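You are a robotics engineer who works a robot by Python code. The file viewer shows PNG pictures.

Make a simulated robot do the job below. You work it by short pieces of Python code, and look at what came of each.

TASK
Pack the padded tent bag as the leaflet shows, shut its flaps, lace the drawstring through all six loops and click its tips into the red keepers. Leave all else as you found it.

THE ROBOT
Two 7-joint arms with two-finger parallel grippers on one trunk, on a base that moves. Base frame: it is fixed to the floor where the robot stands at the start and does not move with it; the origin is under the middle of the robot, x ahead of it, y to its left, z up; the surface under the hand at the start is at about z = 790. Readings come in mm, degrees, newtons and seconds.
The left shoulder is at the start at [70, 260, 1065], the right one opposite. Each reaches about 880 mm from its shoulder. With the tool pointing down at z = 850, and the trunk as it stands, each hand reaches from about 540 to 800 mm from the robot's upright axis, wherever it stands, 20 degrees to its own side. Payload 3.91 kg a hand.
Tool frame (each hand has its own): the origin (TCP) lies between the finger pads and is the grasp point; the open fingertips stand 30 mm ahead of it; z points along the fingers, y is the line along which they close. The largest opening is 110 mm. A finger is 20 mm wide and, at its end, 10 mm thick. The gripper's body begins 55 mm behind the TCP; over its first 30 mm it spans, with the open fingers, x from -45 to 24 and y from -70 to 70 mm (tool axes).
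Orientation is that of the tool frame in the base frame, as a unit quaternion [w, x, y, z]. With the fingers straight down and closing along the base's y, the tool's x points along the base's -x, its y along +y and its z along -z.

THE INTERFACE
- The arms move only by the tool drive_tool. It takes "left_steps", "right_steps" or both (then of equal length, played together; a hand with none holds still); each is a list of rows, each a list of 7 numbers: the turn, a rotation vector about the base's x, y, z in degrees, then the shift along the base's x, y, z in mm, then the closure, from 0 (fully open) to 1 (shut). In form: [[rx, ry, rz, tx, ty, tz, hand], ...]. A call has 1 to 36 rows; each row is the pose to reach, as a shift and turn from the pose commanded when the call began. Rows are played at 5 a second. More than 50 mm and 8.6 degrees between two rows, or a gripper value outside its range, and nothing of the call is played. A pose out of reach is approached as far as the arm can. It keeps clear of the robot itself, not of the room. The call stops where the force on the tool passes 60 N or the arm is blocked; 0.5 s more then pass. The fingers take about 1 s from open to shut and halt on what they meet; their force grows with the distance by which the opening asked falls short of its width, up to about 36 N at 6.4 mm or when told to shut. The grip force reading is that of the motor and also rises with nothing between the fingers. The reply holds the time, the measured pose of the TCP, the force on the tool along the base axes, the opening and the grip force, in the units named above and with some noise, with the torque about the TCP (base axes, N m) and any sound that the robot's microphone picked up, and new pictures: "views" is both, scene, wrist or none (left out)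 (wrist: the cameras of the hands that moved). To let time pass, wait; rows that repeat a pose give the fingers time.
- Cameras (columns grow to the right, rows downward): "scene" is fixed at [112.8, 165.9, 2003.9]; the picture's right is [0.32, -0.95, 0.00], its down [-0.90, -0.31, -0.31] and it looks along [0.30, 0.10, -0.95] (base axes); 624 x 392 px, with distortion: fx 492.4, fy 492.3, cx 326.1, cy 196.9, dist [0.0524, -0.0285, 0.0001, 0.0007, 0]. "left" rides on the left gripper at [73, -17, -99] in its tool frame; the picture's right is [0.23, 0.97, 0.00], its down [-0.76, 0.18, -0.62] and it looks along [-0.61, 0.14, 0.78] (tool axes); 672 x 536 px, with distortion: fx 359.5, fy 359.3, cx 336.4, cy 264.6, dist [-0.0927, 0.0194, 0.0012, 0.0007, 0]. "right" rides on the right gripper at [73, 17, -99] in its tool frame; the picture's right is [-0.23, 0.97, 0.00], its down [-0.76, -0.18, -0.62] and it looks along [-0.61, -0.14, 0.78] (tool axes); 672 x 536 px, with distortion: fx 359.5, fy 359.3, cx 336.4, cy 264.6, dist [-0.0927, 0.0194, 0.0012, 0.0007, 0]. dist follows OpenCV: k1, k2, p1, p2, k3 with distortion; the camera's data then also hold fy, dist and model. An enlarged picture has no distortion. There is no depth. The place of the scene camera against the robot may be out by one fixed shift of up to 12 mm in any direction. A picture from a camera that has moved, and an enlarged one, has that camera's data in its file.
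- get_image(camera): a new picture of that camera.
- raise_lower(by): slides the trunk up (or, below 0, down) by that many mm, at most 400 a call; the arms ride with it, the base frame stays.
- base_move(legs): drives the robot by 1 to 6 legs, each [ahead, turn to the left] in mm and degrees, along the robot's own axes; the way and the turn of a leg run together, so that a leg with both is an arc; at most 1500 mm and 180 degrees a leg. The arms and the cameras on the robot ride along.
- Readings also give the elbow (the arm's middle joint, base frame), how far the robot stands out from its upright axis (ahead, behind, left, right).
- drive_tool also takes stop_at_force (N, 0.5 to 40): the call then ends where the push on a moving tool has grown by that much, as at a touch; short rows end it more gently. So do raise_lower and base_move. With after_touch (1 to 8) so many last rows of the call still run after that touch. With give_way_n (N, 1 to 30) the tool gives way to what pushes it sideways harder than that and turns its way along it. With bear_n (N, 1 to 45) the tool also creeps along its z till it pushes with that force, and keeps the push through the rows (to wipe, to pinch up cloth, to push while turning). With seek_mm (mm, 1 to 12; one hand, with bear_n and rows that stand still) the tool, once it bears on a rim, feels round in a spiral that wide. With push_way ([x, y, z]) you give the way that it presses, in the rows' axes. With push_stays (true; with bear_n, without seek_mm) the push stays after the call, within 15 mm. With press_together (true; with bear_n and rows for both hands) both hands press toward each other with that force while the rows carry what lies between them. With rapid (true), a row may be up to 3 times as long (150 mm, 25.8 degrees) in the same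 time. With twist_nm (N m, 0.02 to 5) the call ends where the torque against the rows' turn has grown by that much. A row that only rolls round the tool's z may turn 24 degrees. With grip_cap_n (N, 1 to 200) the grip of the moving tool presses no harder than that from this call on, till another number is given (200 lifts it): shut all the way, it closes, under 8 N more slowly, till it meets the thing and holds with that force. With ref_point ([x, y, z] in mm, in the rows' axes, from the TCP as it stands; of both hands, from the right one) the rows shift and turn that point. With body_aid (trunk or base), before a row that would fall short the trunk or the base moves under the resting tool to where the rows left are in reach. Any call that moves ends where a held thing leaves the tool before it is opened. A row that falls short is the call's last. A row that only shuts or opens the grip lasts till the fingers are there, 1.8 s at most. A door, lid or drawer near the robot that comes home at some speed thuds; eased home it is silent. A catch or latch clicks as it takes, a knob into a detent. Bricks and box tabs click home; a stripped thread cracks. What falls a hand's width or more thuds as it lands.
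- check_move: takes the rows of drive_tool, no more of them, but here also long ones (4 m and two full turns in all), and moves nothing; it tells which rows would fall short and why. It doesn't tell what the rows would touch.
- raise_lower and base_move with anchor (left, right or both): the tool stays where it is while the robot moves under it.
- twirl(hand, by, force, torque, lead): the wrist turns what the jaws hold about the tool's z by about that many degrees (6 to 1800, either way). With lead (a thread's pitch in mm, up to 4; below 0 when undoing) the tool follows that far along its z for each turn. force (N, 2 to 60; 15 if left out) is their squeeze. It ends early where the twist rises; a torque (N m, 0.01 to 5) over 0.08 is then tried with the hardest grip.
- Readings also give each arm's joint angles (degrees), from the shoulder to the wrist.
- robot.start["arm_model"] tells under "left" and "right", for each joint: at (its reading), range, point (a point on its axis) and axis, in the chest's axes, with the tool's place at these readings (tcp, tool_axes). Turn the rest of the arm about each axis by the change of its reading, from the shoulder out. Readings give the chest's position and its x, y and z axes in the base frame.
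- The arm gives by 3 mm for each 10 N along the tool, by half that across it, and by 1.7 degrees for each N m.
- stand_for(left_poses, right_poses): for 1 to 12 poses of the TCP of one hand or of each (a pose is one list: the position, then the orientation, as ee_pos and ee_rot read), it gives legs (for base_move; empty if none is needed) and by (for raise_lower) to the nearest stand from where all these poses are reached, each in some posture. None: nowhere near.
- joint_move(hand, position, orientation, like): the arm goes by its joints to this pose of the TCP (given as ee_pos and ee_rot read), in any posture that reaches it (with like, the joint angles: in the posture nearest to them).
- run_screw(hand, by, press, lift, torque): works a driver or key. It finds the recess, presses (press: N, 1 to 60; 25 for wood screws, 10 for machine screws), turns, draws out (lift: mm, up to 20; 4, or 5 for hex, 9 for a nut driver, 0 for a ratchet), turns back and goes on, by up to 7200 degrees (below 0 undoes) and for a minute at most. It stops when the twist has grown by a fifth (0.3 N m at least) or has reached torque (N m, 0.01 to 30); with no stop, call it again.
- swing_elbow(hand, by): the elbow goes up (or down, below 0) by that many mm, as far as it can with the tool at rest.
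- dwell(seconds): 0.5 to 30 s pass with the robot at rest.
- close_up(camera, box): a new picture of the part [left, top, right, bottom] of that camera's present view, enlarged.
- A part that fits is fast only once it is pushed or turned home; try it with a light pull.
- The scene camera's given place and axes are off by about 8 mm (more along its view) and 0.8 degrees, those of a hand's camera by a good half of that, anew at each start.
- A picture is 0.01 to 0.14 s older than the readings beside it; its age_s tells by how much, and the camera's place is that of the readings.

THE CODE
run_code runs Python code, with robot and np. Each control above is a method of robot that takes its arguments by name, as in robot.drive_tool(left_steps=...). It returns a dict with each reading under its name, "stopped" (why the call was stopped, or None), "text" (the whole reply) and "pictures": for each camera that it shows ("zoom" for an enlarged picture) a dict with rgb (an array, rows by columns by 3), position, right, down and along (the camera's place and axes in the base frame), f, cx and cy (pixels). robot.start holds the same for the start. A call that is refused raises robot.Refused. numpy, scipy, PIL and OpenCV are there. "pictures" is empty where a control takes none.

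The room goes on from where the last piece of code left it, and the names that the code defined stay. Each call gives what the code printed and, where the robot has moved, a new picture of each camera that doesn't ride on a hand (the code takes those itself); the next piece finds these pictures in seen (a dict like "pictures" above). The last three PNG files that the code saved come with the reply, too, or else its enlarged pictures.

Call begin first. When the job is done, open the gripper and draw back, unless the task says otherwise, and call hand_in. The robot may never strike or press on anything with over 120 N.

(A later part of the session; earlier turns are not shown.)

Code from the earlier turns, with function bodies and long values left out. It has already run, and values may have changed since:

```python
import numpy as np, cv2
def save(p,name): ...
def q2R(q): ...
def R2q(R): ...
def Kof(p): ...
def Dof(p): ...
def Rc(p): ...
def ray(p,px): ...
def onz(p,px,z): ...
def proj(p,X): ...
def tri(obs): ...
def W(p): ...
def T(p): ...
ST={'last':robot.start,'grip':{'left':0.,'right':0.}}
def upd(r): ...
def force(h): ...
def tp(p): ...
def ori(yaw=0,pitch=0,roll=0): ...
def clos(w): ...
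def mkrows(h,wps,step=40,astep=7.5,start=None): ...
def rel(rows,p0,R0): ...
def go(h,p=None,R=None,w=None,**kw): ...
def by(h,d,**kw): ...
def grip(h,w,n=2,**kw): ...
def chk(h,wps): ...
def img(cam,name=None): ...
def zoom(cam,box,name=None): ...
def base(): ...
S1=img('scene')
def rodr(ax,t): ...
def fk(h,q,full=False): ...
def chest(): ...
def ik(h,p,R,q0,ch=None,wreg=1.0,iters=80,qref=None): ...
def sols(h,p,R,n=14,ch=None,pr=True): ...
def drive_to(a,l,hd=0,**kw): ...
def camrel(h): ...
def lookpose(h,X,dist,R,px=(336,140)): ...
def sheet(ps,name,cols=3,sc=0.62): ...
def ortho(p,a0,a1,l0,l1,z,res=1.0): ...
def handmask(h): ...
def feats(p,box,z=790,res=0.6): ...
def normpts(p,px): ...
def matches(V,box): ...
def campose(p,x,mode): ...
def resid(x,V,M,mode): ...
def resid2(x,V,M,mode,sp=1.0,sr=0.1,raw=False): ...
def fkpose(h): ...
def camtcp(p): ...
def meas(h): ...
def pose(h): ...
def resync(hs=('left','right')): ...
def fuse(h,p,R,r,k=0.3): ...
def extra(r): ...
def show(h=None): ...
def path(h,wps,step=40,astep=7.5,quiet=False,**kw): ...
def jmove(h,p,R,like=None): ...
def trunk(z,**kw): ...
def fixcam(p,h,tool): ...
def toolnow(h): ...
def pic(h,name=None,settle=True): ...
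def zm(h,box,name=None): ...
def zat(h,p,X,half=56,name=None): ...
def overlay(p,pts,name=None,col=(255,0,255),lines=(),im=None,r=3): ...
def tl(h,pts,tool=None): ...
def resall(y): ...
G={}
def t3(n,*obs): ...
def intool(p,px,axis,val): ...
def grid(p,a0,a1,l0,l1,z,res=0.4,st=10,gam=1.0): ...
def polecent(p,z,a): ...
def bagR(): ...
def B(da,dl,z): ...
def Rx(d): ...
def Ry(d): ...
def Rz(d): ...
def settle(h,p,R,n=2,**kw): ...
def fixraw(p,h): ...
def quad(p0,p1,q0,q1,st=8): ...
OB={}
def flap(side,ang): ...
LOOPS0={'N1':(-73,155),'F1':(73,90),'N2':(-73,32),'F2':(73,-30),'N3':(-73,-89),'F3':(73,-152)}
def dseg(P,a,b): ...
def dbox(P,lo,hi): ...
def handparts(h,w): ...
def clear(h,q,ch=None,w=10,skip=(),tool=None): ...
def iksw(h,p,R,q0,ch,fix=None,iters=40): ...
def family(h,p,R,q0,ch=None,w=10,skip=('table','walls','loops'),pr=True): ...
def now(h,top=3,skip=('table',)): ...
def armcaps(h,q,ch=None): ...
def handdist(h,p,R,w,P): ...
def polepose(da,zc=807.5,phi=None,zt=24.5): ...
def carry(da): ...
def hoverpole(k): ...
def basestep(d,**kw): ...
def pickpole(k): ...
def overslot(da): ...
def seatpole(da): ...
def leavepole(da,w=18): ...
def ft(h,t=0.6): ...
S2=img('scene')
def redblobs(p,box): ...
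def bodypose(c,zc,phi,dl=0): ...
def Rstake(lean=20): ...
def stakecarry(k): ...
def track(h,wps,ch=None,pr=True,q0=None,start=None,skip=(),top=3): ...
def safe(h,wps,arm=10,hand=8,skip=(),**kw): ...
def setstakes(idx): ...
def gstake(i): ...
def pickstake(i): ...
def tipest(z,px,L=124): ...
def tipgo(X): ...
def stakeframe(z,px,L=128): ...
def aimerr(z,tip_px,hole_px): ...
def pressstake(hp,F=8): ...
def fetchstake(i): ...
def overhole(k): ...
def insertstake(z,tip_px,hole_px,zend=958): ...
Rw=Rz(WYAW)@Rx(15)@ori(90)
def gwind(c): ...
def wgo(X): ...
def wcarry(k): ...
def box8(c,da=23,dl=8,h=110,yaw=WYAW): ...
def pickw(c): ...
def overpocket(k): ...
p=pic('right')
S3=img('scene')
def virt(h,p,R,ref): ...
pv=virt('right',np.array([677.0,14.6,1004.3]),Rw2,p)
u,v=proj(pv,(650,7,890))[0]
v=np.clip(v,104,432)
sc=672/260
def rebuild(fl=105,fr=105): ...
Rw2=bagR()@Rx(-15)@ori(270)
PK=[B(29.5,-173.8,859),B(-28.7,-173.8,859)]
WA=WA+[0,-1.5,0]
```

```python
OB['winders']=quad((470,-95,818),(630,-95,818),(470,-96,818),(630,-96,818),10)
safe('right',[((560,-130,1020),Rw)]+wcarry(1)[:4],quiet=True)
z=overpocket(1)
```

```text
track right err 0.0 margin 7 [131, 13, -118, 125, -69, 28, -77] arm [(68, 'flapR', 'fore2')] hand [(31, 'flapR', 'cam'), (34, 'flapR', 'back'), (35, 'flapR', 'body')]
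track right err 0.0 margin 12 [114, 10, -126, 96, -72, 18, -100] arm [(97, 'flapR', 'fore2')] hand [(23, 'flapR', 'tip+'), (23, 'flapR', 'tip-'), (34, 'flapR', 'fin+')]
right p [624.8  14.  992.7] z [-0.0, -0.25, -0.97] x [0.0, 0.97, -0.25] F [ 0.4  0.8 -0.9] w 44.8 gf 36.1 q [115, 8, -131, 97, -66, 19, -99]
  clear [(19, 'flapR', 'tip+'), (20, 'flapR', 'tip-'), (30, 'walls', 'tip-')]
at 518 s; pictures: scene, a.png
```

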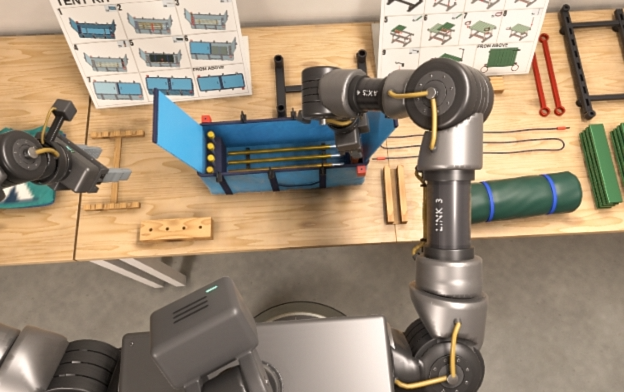

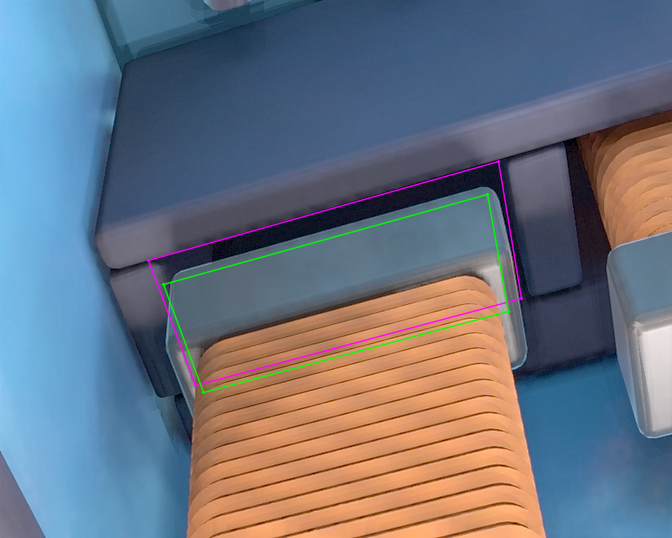

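```python
by('right',(0,-0.8,0),quiet=True)
r=by('right',(0,0,-16),step=2,stop_at_force=4); assert not r['stopped']
r=by('right',(0,0,969-pose('right')[0][2]),step=3,stop_at_force=4); now('right'); assert not r['stopped']
grip('right',50,n=5); by('right',(0,0,40),quiet=True)
p=pic('right'); z=zat('right',p,(650,7,890),half=130,name='b.png')
S4=img('scene'); print(redblobs(S4,(350,160,372,184)),redblobs(S4,(196,110,216,128)))
```

```text
right p [624.4  13.  977. ] z [0.0, -0.26, -0.97] x [0.0, 0.97, -0.26] F [-0.2 -0.   0.5] w 44.8 gf 36.2 q [113, 8, -132, 96, -66, 17, -98]
right p [624.3  13.3 969.3] z [0.0, -0.26, -0.97] x [0.0, 0.97, -0.26] F [ 0.7 -0.4 -0.6] w 44.8 gf 36.0 q [112, 8, -132, 96, -65, 17, -98]
  clear [(7, 'walls', 'tip-'), (13, 'flapR', 'tip+'), (13, 'flapR', 'tip-')]
right w 49.5 gf 0.0 F [0.2 0.  0.4]
(np.float64(360.67), np.float64(169.46), 61) (np.float64(205.87), np.float64(118.44), 54)
at 524 s; pictures: scene, b.png
```

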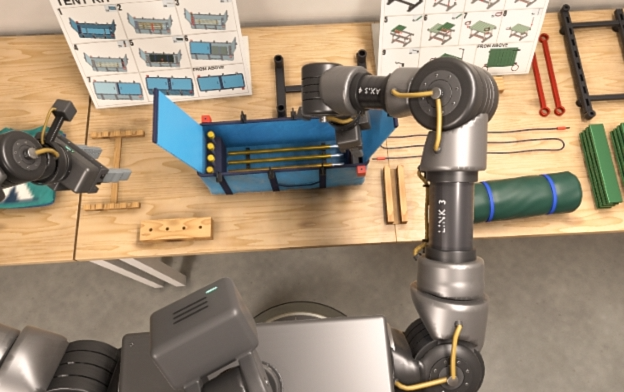

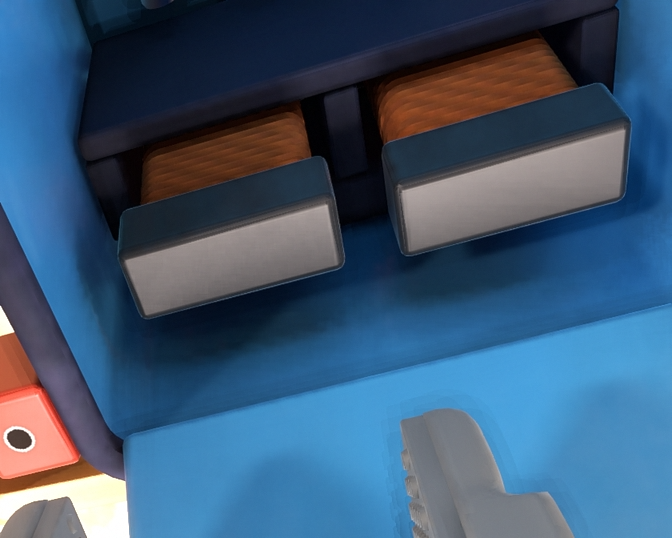

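```python
grip('right',0,n=3)
Rt=bagR()@Rx(-13)@ori(270)
for k in (1,0):
    c=PK[k]; tipc=lambda zz: (np.array([c[0],c[1]+3,zz])-Rt[:,2]*30,Rt,0)
    safe('right',[tipc(960),tipc(925)],hand=4,quiet=True)
    r=go('right',*tipc(890),step=3,stop_at_force=7,quiet=True); print(tl('right',[(0,0,30)],meas('right')))
    go('right',*tipc(960),quiet=True)
```

```text
right w 0.0 gf 24.9 F [-0.6 -0.3 -0.4]
track right err 0.0 margin 13 [107, 12, -124, 95, -71, 12, -101] arm [(73, 'flapR', 'fore2')] hand [(11, 'flapR', 'tip+'), (11, 'flapR', 'tip-'), (11, 'walls', 'tip+')]
   >> stopped in row 9 (right hand): the force on the tool changed by as much as was asked; the commanded pose now lies on the row's line, as far along as the tool got
STOPPED stopped in row 9 (right hand): the force on the tool changed by as much as was asked; the commanded pose now lies on the row's line, as far along as the tool got
[[625.    9.9 907.2]]
track right err 0.0 margin 12 [104, 7, -126, 77, -72, 16, -113] arm [(73, 'flapR', 'fore2')] hand [(11, 'flapR', 'tip+'), (11, 'flapR', 'tip-'), (11, 'walls', 'tip+')]
   >> stopped in row 9 (right hand): the force on the tool changed by as much as was asked; the commanded pose now lies on the row's line, as far along as the tool got
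STOPPED stopped in row 9 (right hand): the force on the tool changed by as much as was asked; the commanded pose now lies on the row's line, as far along as the tool got
[[684.    9.2 907.1]]
at 534 s; pictures: scene
```

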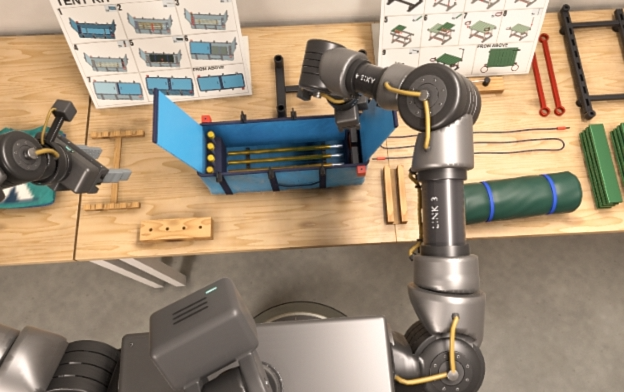

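```python
safe('right',[((660,40,1090),Rw2,100),((500,20,1100),Rw2),((480,-80,1100),ori(220,-5)),((520,-250,1080),ori(180,-15)),((520,-330,1060),ori(180,-15))])
T1=pic('right','a.png')
safe('right',[((470,-440,1020),ori(180,-30))])
T2=pic('right','b.png')
sheet([grid(P,440,610,-590,-210,832,0.4,20) for P in (T1,T2)],'c.png',cols=1,sc=1)
```

```text
track right err 17.2 margin 0 [127, 80, -114, 114, -84, 2, -57] arm [(100, 'flapR', 'fore2')] hand [(24, 'loops', 'tip+'), (30, 'flapR', 'tip-'), (33, 'flapR', 'tip+')]
Traceback (most recent call last):
  File "code111", line 2, in <module>
    safe('right',[((660,40,1090),Rw2,100),((500,20,1100),Rw2),((480,-80,1100),ori(220,-5)),((520,-250,1080),ori(180,-15)),((520,-330,1060),ori(180,-15))])
    ~~~~^^^^^^^^^^^^^^^^^^^^^^^^^^^^^^^^^^^^^^^^^^^^^^^^^^^^^^^^^^^^^^^^^^^^^^^^^^^^^^^^^^^^^^^^^^^^^^^^^^^^^^^^^^^^^^^^^^^^^^^^^^^^^^^^^^^^^^^^^^^^^^^^^^
  File "code75", line 13, in safe
    t=track(h,wps,skip=skip); assert t['err']<3 and t['arm']>=arm and t['hand']>=hand,'not clear'
                                     ^^^^^^^^^^^^^^^^^^^^^^^^^^^^^^^^^^^^^^^^^^^^^^^^
AssertionError: not clear
at 534 s; pictures: none, as the robot has not moved
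```

```python
base()
for ca,cl,cz in ((87,201,1244),(87,201,1330),(87,100,1300),(60,60,1300)):
    ch=(np.array([ca,cl,cz*1.]),np.eye(3)); print(ca,cl,cz)
    for yaw in (270,90):
        for zz in (862,1000):
            q,e,mg,el=ik('right',(525,-400,zz),ori(yaw),[100,60,-115,100,-65,0,-150 if yaw==270 else 30],ch); print('  ',yaw,zz,q.round(),'err %.0f mg %.0f'%(e,mg))
```

```text
base [ 89.2 203.3] 0.0 chest [  87.5  201.  1232.8] [-743.0, 197.0] [650.0, 284.0, 631.0, 365.0]
87 201 1244
   270 862 [  88.   70. -113.   82.  -65.    3. -168.] err 0 mg 4
   270 1000 [ 117.   72. -123.   88.  -83.    8. -166.] err 0 mg 1
   90 862 [ 78.  71. -99.  80. -70.  -1.  10.] err 0 mg 14
   90 1000 [ 114.   73. -119.   88.  -84.    7.   14.] err 1 mg 0
87 201 1330
   270 862 [  77.   64. -117.   73.  -51.    5. -168.] err 0 mg 4
   270 1000 [  97.   72. -115.   85.  -72.    4. -167.] err 0 mg 5
   90 862 [ 61.  65. -89.  70. -62.  -3.   4.] err 0 mg 22
   90 1000 [  91.   73. -106.   84.  -76.    2.   12.] err 0 mg 8
87 100 1300
   270 862 [  75.   64. -106.   92.  -61.   -7. -153.] err 0 mg 19
   270 1000 [ 102.   68. -115.  104.  -76.    1. -145.] err 0 mg 8
   90 862 [ 69.  65. -95.  92. -66. -10.  25.] err 0 mg 18
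   90 1000 [ 101.   69. -112.  104.  -77.    1.   35.] err 0 mg 7
60 60 1300
   270 862 [  77.   58. -107.   91.  -62.   -7. -147.] err 0 mg 22
   270 1000 [ 102.   61. -116.  104.  -74.    2. -139.] err 0 mg 10
   90 862 [ 72.  58. -99.  91. -66.  -9.  31.] err 0 mg 18
   90 1000 [ 101.   62. -114.  104.  -75.    2.   41.] err 0 mg 9
at 534 s; pictures: none, as the robot has not moved
```

```python
safe('right',[((660,40,1060),Rw2,100),((510,20,1070),Rw2)],quiet=True)
trunk(1325)
safe('right',[((500,-80,1130),ori(220,-5)),((540,-250,1080),ori(180,-15)),((540,-320,1060),ori(180,-15))])
T1=pic('right','a.png')
safe('right',[((520,-420,1000),ori(170,-30))])
T2=pic('right','b.png')
sheet([grid(P,440,610,-590,-210,832,0.4,20) for P in (T1,T2)],'c.png',cols=1,sc=1)
```

```text
track right err 0.0 margin 11 [126, 13, -120, 124, -70, 23, -78] arm [(100, 'flapR', 'fore2')] hand [(21, 'loops', 'tip+'), (31, 'flapR', 'tip-'), (33, 'flapR', 'tip+')]
base [ 89.2 203.3] 0.0 chest [  87.6  202.3 1325.8] [-835.0, 105.0] [487.0, 284.0, 632.0, 400.0]
track right err 0.0 margin 8 [97, 79, -99, 110, -74, -8, -59] arm [(178, 'flapR', 'fore2')] hand [(30, 'flapR', 'tip+'), (35, 'flapR', 'fin+'), (86, 'flapR', 'body')]
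right p [ 539.9 -321.2 1062.7] z [0.26, -0.0, -0.97] x [0.97, 0.0, 0.26] F [ 0.   0.5 -0.5] w 100.1 gf 0.1 q [118, 77, -126, 111, -67, -6, -58]
track right err 0.0 margin 16 [60, 92, -83, 105, -39, -15, -73] arm [(239, 'roll', 'fore2')] hand [(89, 'roll', 'tip+'), (89, 'roll', 'tip-'), (110, 'roll', 'fin+')]
right p [ 519.1 -420.  1000.6] z [0.49, -0.09, -0.86] x [0.85, -0.15, 0.5] F [-0.6  0.8  0.7] w 100.1 gf 0.0 q [106, 93, -125, 105, -42, -16, -74]
at 545 s; pictures: scene, a.png, b.png, c.png
```

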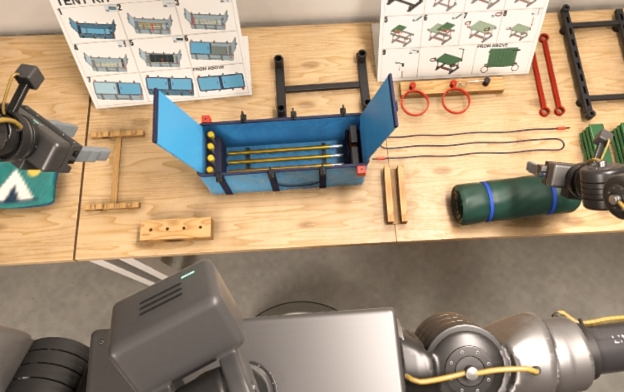

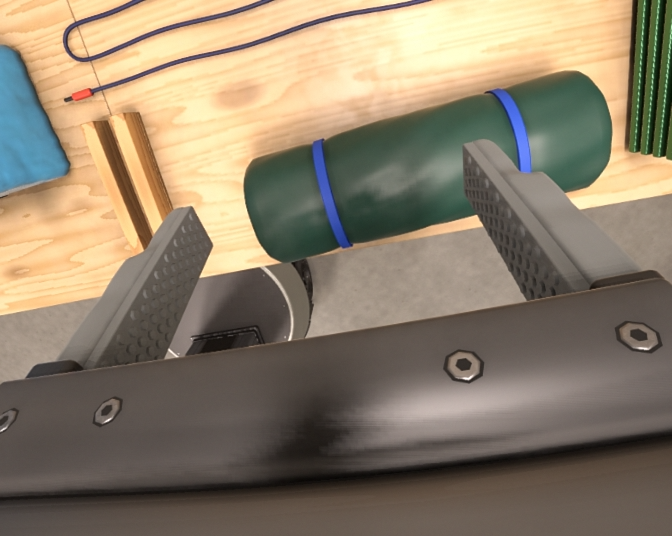

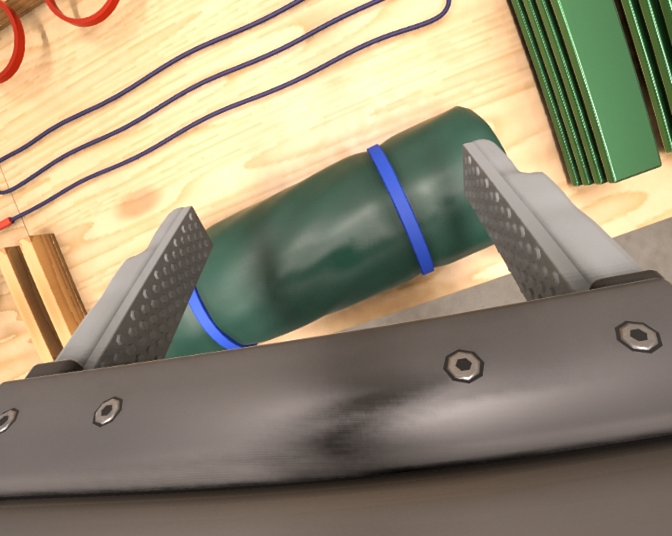

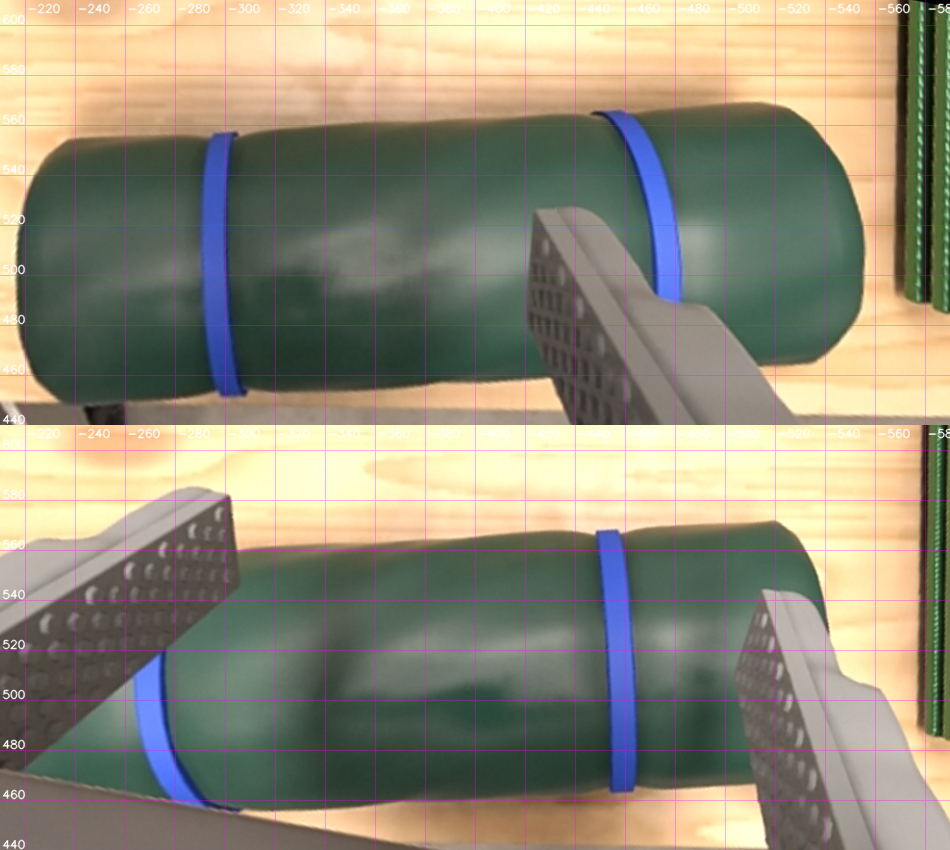

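```python
RC=np.array([512.5,-378.5,839]); RYAW=2.9; Rr=ori(90+RYAW)
safe('right',[((530,-380,1000),ori(130,0),110),(RC+[0,0,130],Rr,110),(RC+[0,0,100],Rr,110)])
p=pic('right','a.png')
sheet([grid(p,440,590,-480,-210,839,0.3,10)],'c.png',cols=1,sc=1)
```

```text
track right err 0.0 margin 7 [78, 73, -99, 88, -69, -3, 12] arm [(199, 'roll', 'fore2')] hand [(29, 'roll', 'tip-'), (35, 'roll', 'tip+'), (54, 'roll', 'fin-')]
right p [ 511.9 -378.7  938. ] z [-0.0, -0.0, -1.0] x [0.05, -1.0, 0.0] F [-0.1 -0.1 -0.1] w 110.1 gf 0.0 q [90, 71, -117, 88, -63, 1, 14]
at 548 s; pictures: scene, a.png, c.png
```

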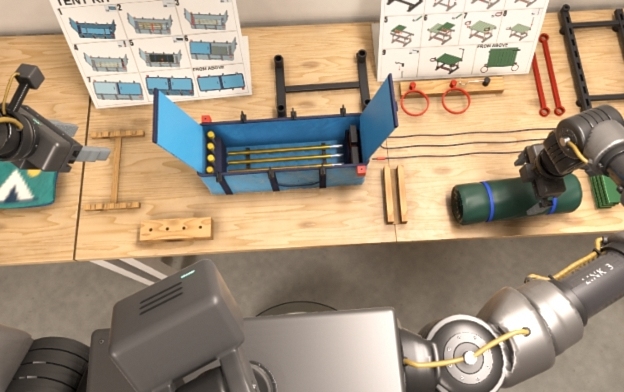

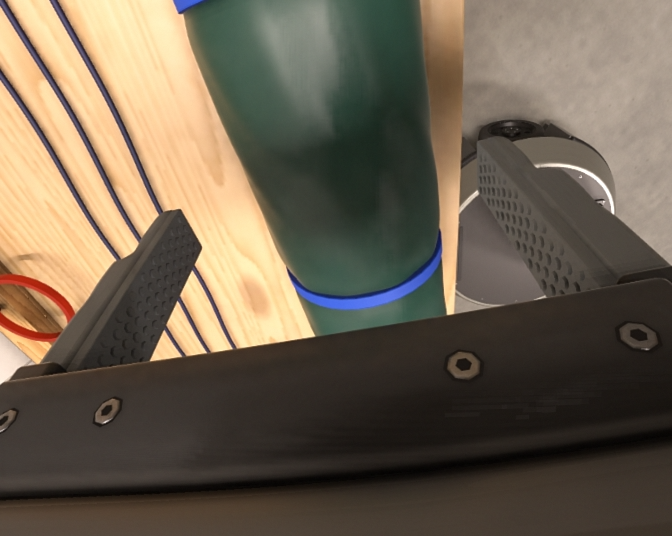

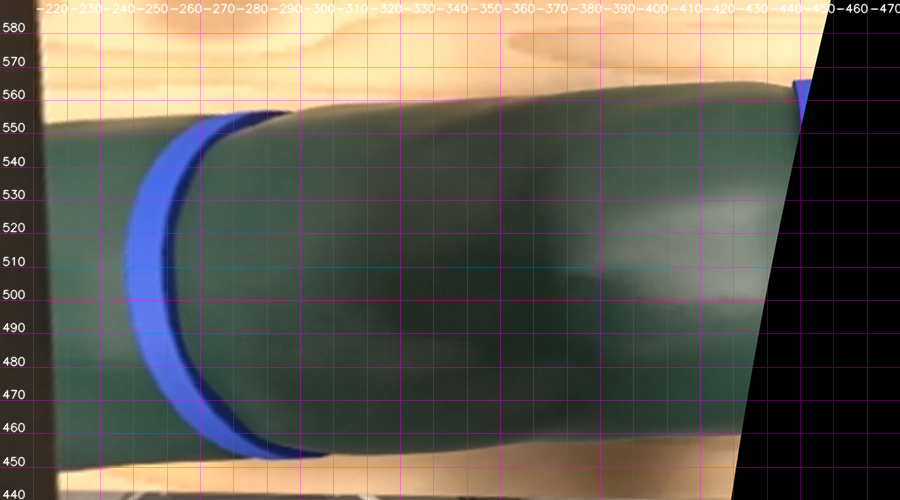

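```python
RC=np.array([510.7,-377,839.5])
go('right',RC+[0,0,80],Rr,quiet=True)
r=go('right',RC+[0,0,25],Rr,step=8,stop_at_force=4); assert not r['stopped']
grip('right',0,n=6)
by('right',(0,0,20),step=5,stop_at_force=20); F,M=ft('right',1); print(F,M,ST['last']['right_width'])
p=pic('right','a.png')
zz=zm('right',[440,100,660,276],'b.png')
```

```text
right p [ 510.1 -376.5  865. ] z [0.0, -0.0, -1.0] x [0.05, -1.0, 0.0] F [0.5 0.1 0. ] w 110.1 gf 0.0 q [82, 66, -122, 82, -50, 2, 14]
right w 101.9 gf 36.4 F [-3.2  0.7 -0.1]
right p [ 511.9 -377.6  885.8] z [-0.0, -0.0, -1.0] x [0.05, -1.0, 0.0] F [-0.5 -0.3 -7.9] w 101.9 gf 36.4 q [85, 68, -121, 84, -54, 1, 15]
[-0.6  0.1 -7.4] [0. 0. 0.] 101.9
at 556 s; pictures: scene, a.png, b.png
```

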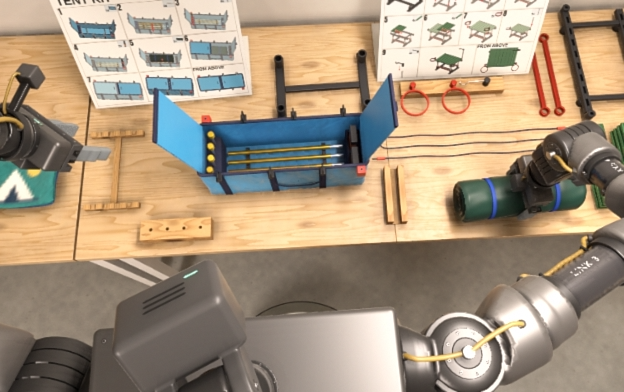

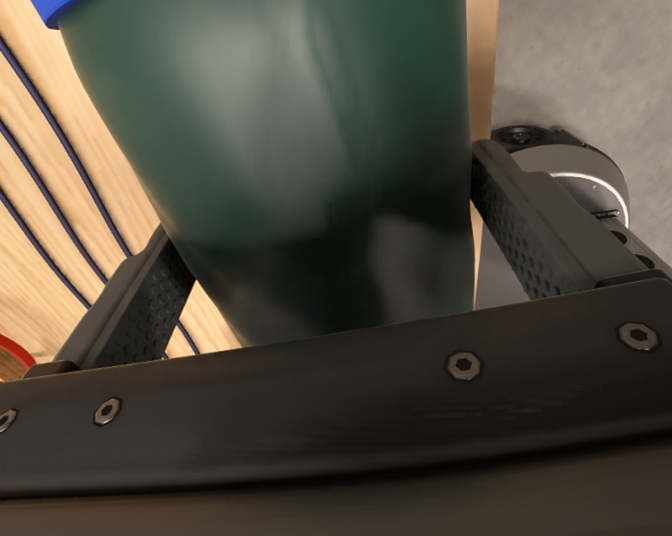

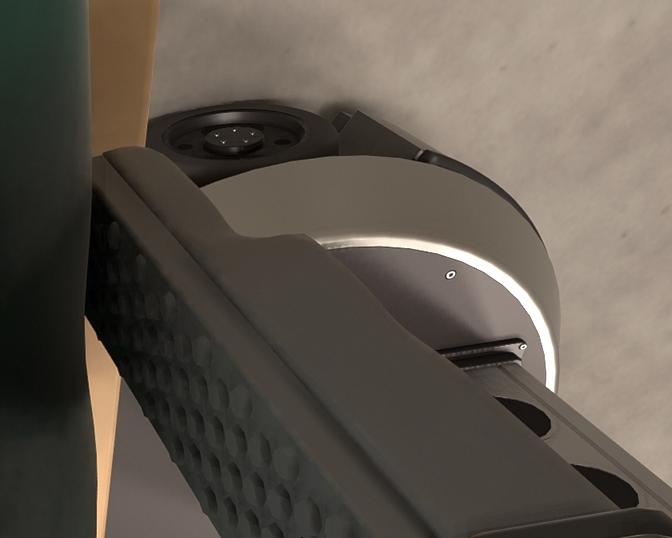

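```python
r=by('right',(0,0,-17),step=5,quiet=True); r=by('right',(0,0,-5),step=1.5,stop_at_force=5); print(ft('right'))
grip('right',110,n=4); resync(['right'])
RC=np.array([511.3,-377,841.])
go('right',RC+[0,0,30+30],Rr,quiet=True); go('right',RC+[0,0,30+30],Rr)
grip('right',96,n=3); grip('right',0,n=6)
by('right',(0,0,10),step=2.5,quiet=True)
for i in range(3): F,M=ft('right',2); print(F,M,ST['last']['right_width'],meas('right')[0])
p=pic('right','a.png')
```

```text
>> stopped in row 4 (right hand): the force on the tool changed by as much as was asked; the commanded pose now lies on the row's line, as far along as the tool got
STOPPED stopped in row 4 (right hand): the force on the tool changed by as much as was asked; the commanded pose now lies on the row's line, as far along as the tool got
right p [ 511.4 -378.2  864.3] z [-0.0, -0.0, -1.0] x [0.05, -1.0, 0.0] F [ 0.9  0.1 -8.1] w 101.9 gf 35.9 q [82, 67, -121, 82, -51, 1, 14]
(array([ 0.7, -0.1, -7.6]), array([ 0.,  0., -0.]))
right w 110.0 gf 0.1 F [-0.3 -0.6  0.6]
right p [ 511.4 -376.7  900.4] z [0.0, -0.0, -1.0] x [0.04, -1.0, 0.0] F [ 1.1 -0.1 -0.5] w 110.0 gf 0.0 q [86, 69, -120, 86, -57, 1, 15]
right w 95.9 gf 0.0 F [0.5 0.2 1.3]
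right w 82.5 gf 35.9 F [-0.5 -0.4  4.9]
[-0.2  0.4  1.3] [0.  0.1 0. ] 64.9 [ 511.6 -376.3  911.2]
[0.2 0.2 1.3] [0.  0.1 0. ] 64.9 [ 511.6 -376.3  911.2]
[-0.9  0.4  0.4] [-0.  0.  0.] 64.9 [ 511.6 -376.3  911.2]
at 574 s; pictures: scene, a.png
```

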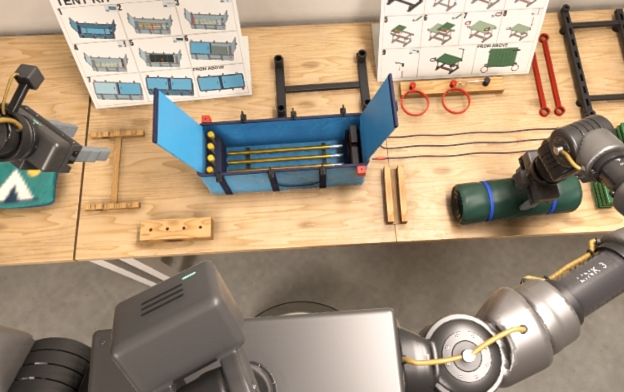

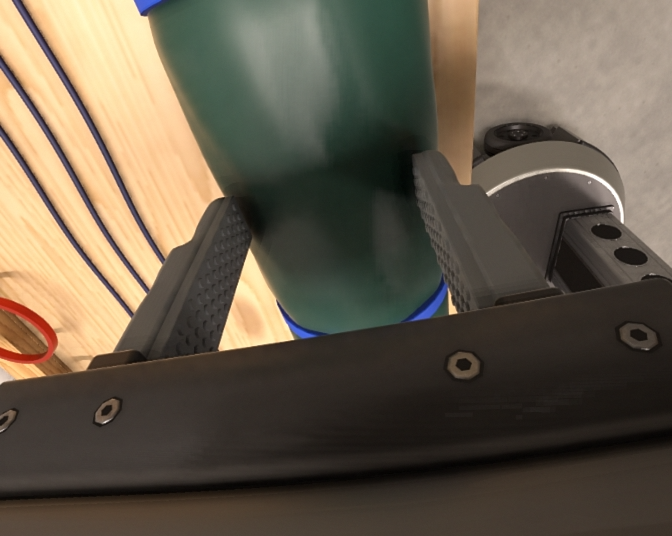

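```python
grip('right',110,n=4); resync(['right'])
RC=np.array([511.3,-377,840.])
go('right',RC+[0,0,30+19],Rr,stop_at_force=5)
grip('right',0,n=7)
by('right',(0,0,10),step=2.5,quiet=True)
for i in range(3): F,M=ft('right',2); print(F,M,ST['last']['right_width'],meas('right')[0])
p=pic('right','a.png')
```

```text
right w 109.9 gf 0.0 F [-0.2 -0.1  0.2]
right p [ 510.9 -378.9  889.6] z [0.0, -0.0, -1.0] x [0.05, -1.0, 0.0] F [-0.6  0.7 -0.8] w 109.9 gf 0.2 q [84, 69, -119, 85, -55, 1, 14]
right w 95.3 gf 35.8 F [ 2.4 -0.8  1.2]
[-0.1  0.3 -8.3] [-0. -0. -0.] 95.3 [ 510.8 -376.7  900.6]
[-0.3  0.7 -7.3] [-0. -0. -0.] 95.3 [ 510.8 -376.7  900.6]
[-0.3 -0.7 -7.9] [ 0. -0.  0.] 95.3 [ 510.8 -376.7  900.6]
at 587 s; pictures: scene, a.png
```

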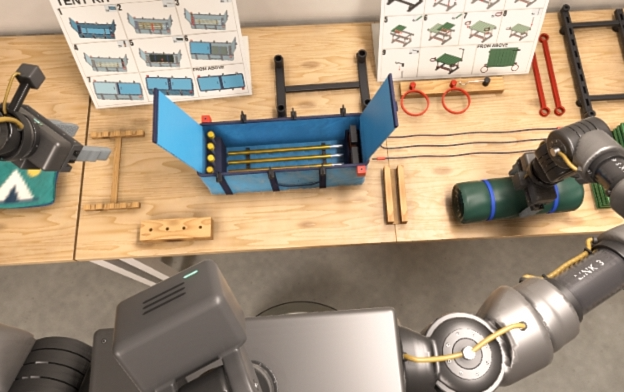

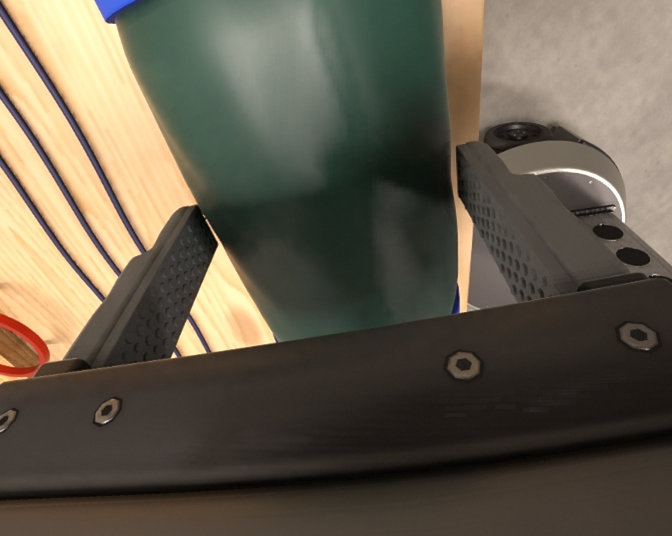

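```python
rows=[]
for i in range(3): rows+=[[0,0,0,0,0,25,1],[0,0,0,0,0,25,1],[0,0,0,0,0,0,1],[0,0,0,0,0,0,1]]
r=upd(robot.drive_tool(right_steps=rows)); extra(r)
F,M=ft('right',15); print(F,M,ST['last']['right_width'],meas('right')[0])
Rb=bagR()@ori(90); ZR=49
wp=[((520,-340,1030),Rr),((500,-200,1065),Rr),((495,0,1075),Rb),((500,170,1075),Rb),(B(0,0,1075),Rb),(B(0,0,940),Rb)]
OB['roll']=np.array([[0,0,-1e4]]); track('right',wp,top=5)
```

```text
[ 0.8  0.2 -7.6] [-0. -0.  0.] 95.1 [ 511.7 -376.7  900.4]
track right err 0.0 margin 4 [87, -4, -112, 64, -69, 6, 70] arm [(106, 'flapR', 'elbow')] hand [(42, 'flapR', 'body'), (42, 'loops', 'body'), (47, 'walls', 'fin+'), (47, 'walls', 'fin-'), (50, 'loops', 'fin-')]
at 605 s; pictures: scene
```

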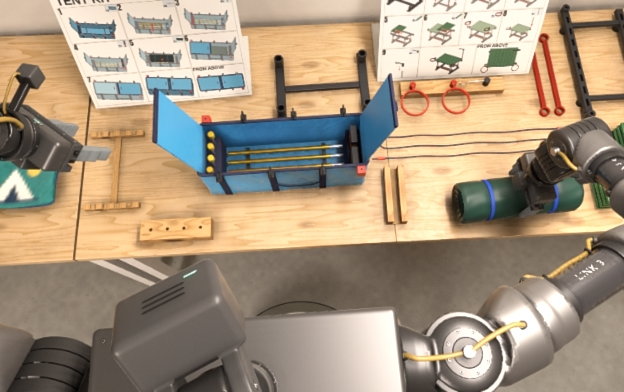

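```python
wp=[((515,-377,960),Rr),((520,-340,1030),Rr),((515,-200,1065),Rr),((512,0,1072),Rb),((512,172,1072),Rb),(B(0,-1,1072),Rb),(B(0,-1,1040),Rb)]
path('right',wp,step=15,astep=4); print(ST['last']['right_width'])
resync(['right'])
p=pic('right','a.png')
sheet([grid(p,560,750,60,330,928,0.3,10)],'c.png',cols=1,sc=1)
zoom('scene',[185,100,385,215],'b.png');
```

```text
right p [ 651.1  178.7 1040.4] z [-0.0, 0.01, -1.0] x [-0.0, -1.0, -0.01] F [-0.6  0.1 -7.3] w 95.1 gf 35.4 q [102, -2, -117, 76, -65, 18, 79]
95.1
at 619 s; pictures: scene, a.png, c.png, b.png
```

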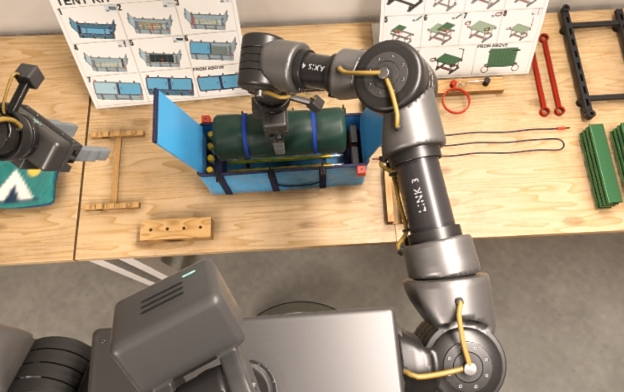

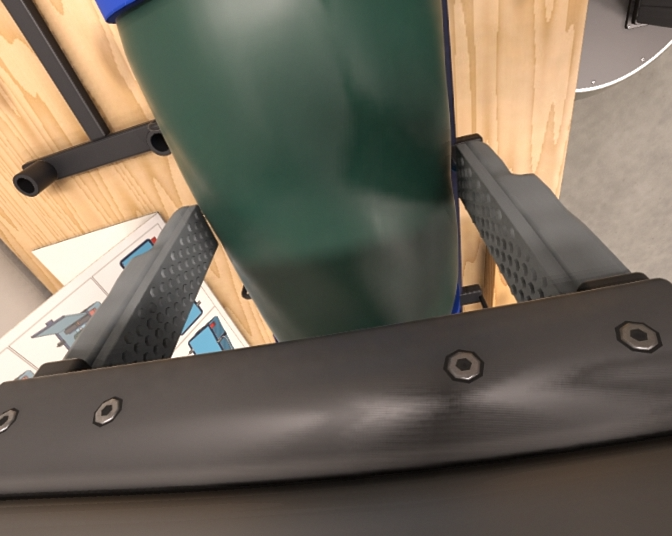

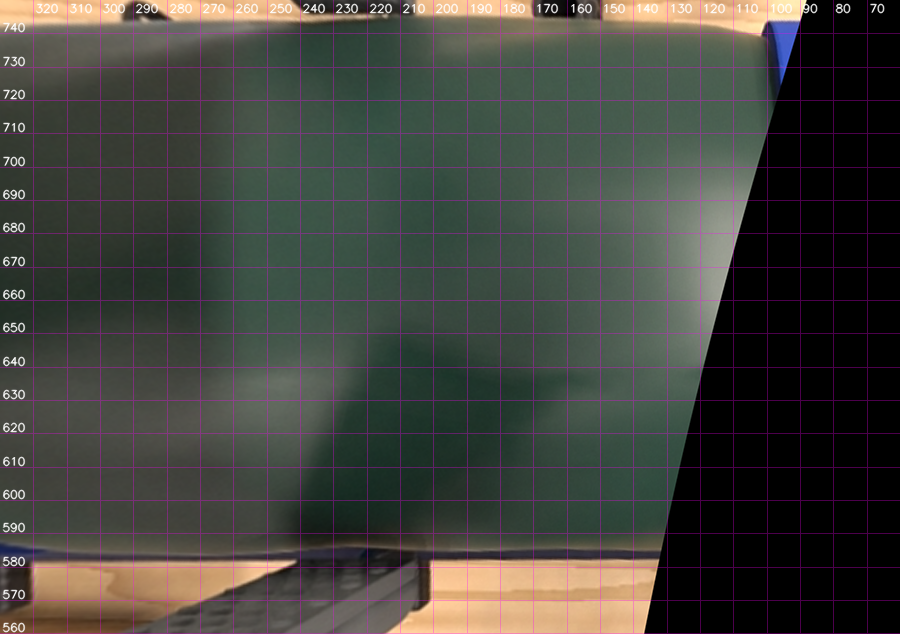

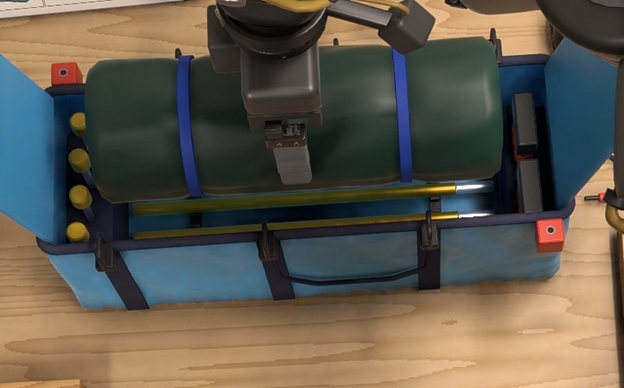

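```python
Zs=zoom('scene',[185,100,385,215])
k1=onz(Zs,(62,72),932); k2=onz(Zs,(550,230),932); print(k1,k2, G['K1'])
print('ends',onz(Zs,(85,120),1015),onz(Zs,(502,110),1015),onz(Zs,(90,70),1000),onz(Zs,(497,45),1000))
go('right',B(0,-1,1010),Rb,step=10,quiet=True); resync(['right'])
r=go('right',B(0,-1,975),Rb,step=5,stop_at_force=4); resync(['right'])
r=go('right',B(0,-1,964),Rb,step=4,stop_at_force=4)
p=pic('right','a.png'); zoom('scene',[185,100,385,215],'b.png');
sheet([grid(p,560,750,60,330,928,0.3,10)],'c.png',cols=1,sc=1)
```

```text
[738.3 367.1 932. ] [583.8   1.7 932. ] [732.4 358.3 933.5]
ends [ 655.3  330.5 1015. ] [ 644.5   36.2 1015. ] [ 702.4  330.6 1000. ] [ 704.    34.8 1000. ]
right p [654.4 177.5 976.7] z [-0.0, -0.0, -1.0] x [0.0, -1.0, 0.0] F [ 0.   0.5 -7.4] w 95.1 gf 35.7 q [95, -4, -120, 71, -62, 14, 77]
right p [652.9 178.9 963.6] z [-0.0, -0.0, -1.0] x [-0.0, -1.0, 0.0] F [-0.1 -0.4 -7.4] w 95.1 gf 35.4 q [94, -4, -121, 70, -62, 14, 77]
at 624 s; pictures: scene, a.png, b.png, c.png
```

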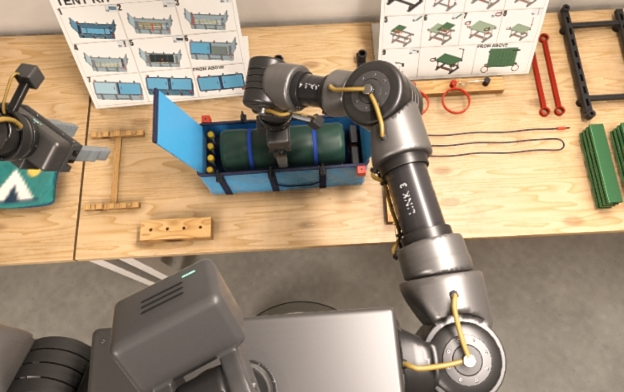

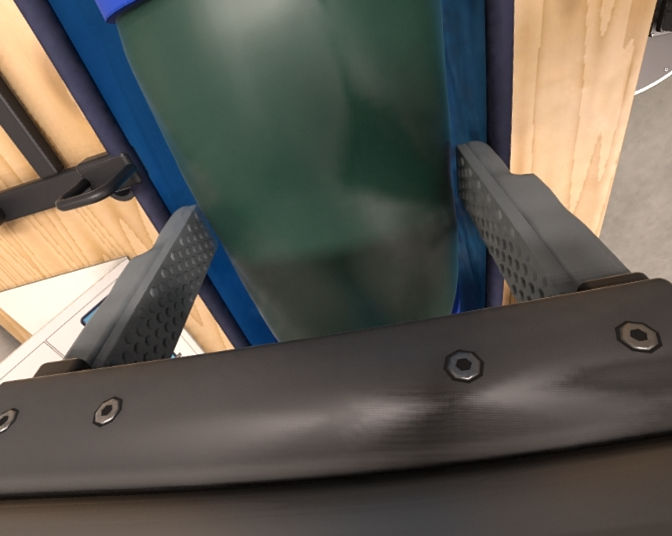

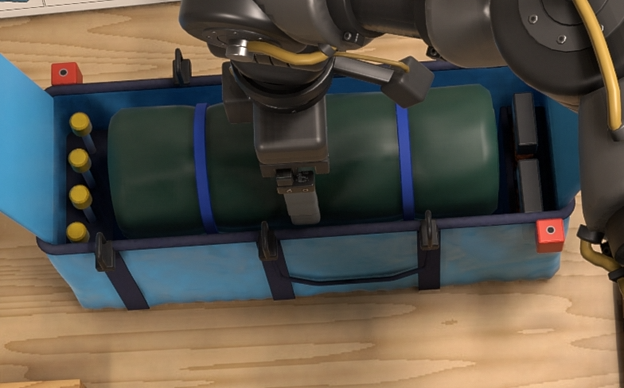

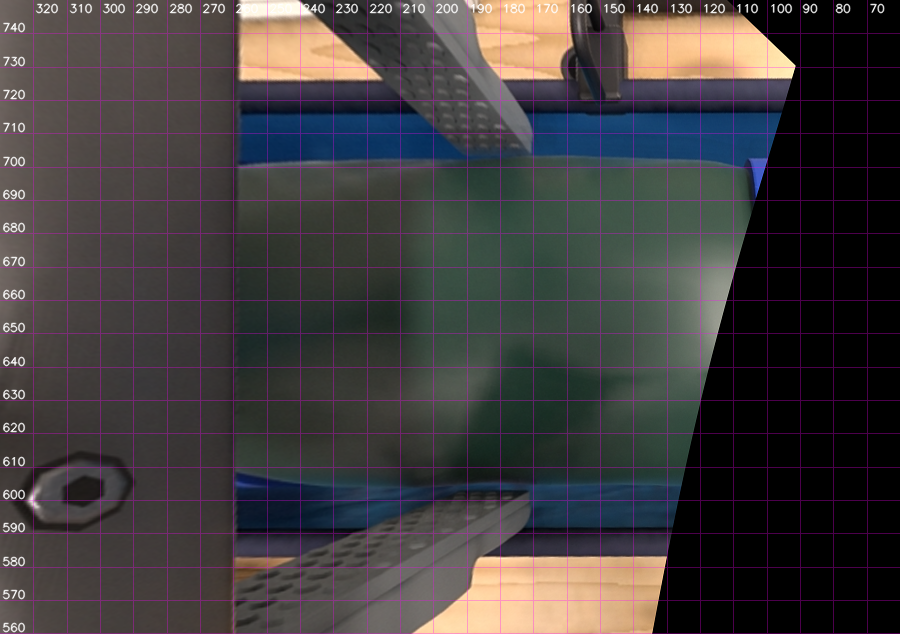

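```python
BC=np.array([653.9,179.3,0]); rebuild()
r=go('right',B(0,-1,962),Rb,quiet=True)
r=go('right',B(0,-1,939),Rb,step=3,stop_at_force=3.5); F,M=ft('right'); print(F,M)
p=pic('right','a.png'); zz=zm('right',[420,110,580,238],'b.png')
```

```text
right p [652.6 178.1 937.1] z [-0.0, -0.0, -1.0] x [-0.0, -1.0, 0.0] F [-0.1  0.1 -7.6] w 95.1 gf 35.3 q [91, -5, -123, 67, -60, 13, 76]
[ 0.1  0.3 -7.8] [-0. -0.  0.]
at 628 s; pictures: scene, a.png, b.png
```

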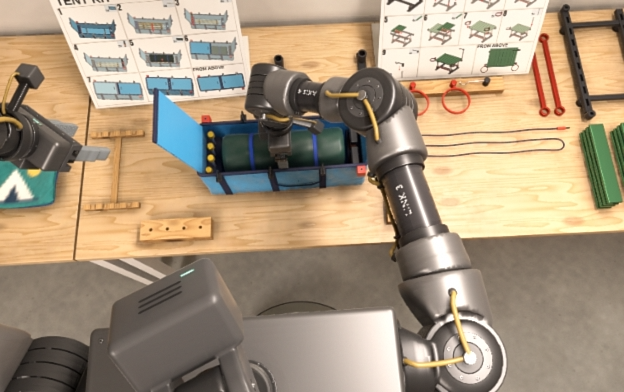

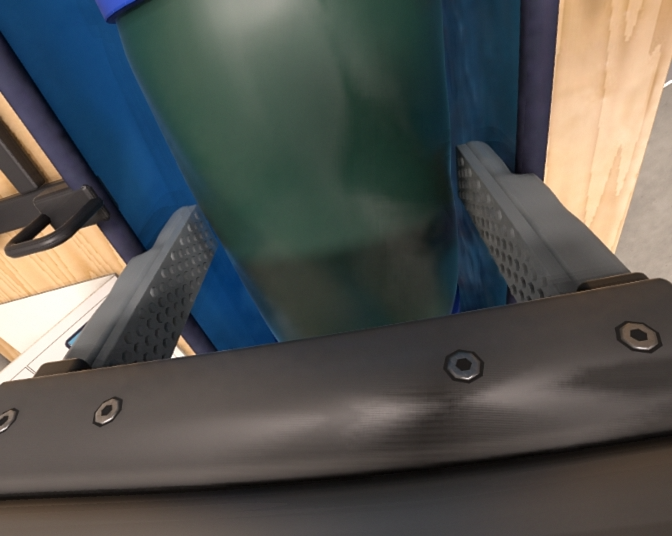

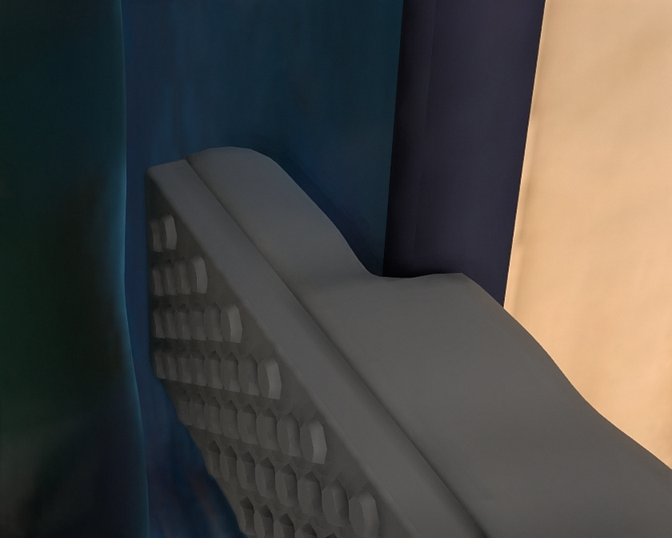

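```python
grip('right',99.5,n=5); resync(['right'])
r=by('right',(0,0,45),step=5,stop_at_force=4); assert not r['stopped']
safe('right',[(B(0,0,1040),Rb,110),((610,120,1110),ori(180,-22))])
p=pic('right','a.png'); I2=p
sheet([grid(p,550,760,-30,390,920,0.35,20,0.8)],'c.png',cols=1,sc=1)
S4=img('scene'); print(redblobs(S4,(350,160,372,184)),redblobs(S4,(196,110,216,128)))
```

```text
right w 99.0 gf 0.1 F [ 0.6  0.1 -0.3]
right p [651.2 178.7 983.6] z [-0.0, -0.0, -1.0] x [-0.0, -1.0, 0.0] F [-0.7  0.5  0.2] w 99.0 gf 0.0 q [95, -4, -120, 71, -63, 14, 77]
track right err 0.0 margin 15 [113, 9, -115, 113, -67, -8, 12] arm [(158, 'flapR', 'elbow')] hand [(26, 'loops', 'tip-'), (29, 'loops', 'tip+'), (41, 'walls', 'tip+')]
right p [ 609.4  119.7 1110. ] z [0.38, 0.01, -0.93] x [0.93, -0.0, 0.38] F [-0.7  0.4 -0.5] w 110.0 gf 0.1 q [120, 5, -125, 114, -55, -6, 15]
(np.float64(360.74), np.float64(170.07), 61) (np.float64(205.87), np.float64(118.51), 53)
at 636 s; pictures: scene, a.png, c.png
```

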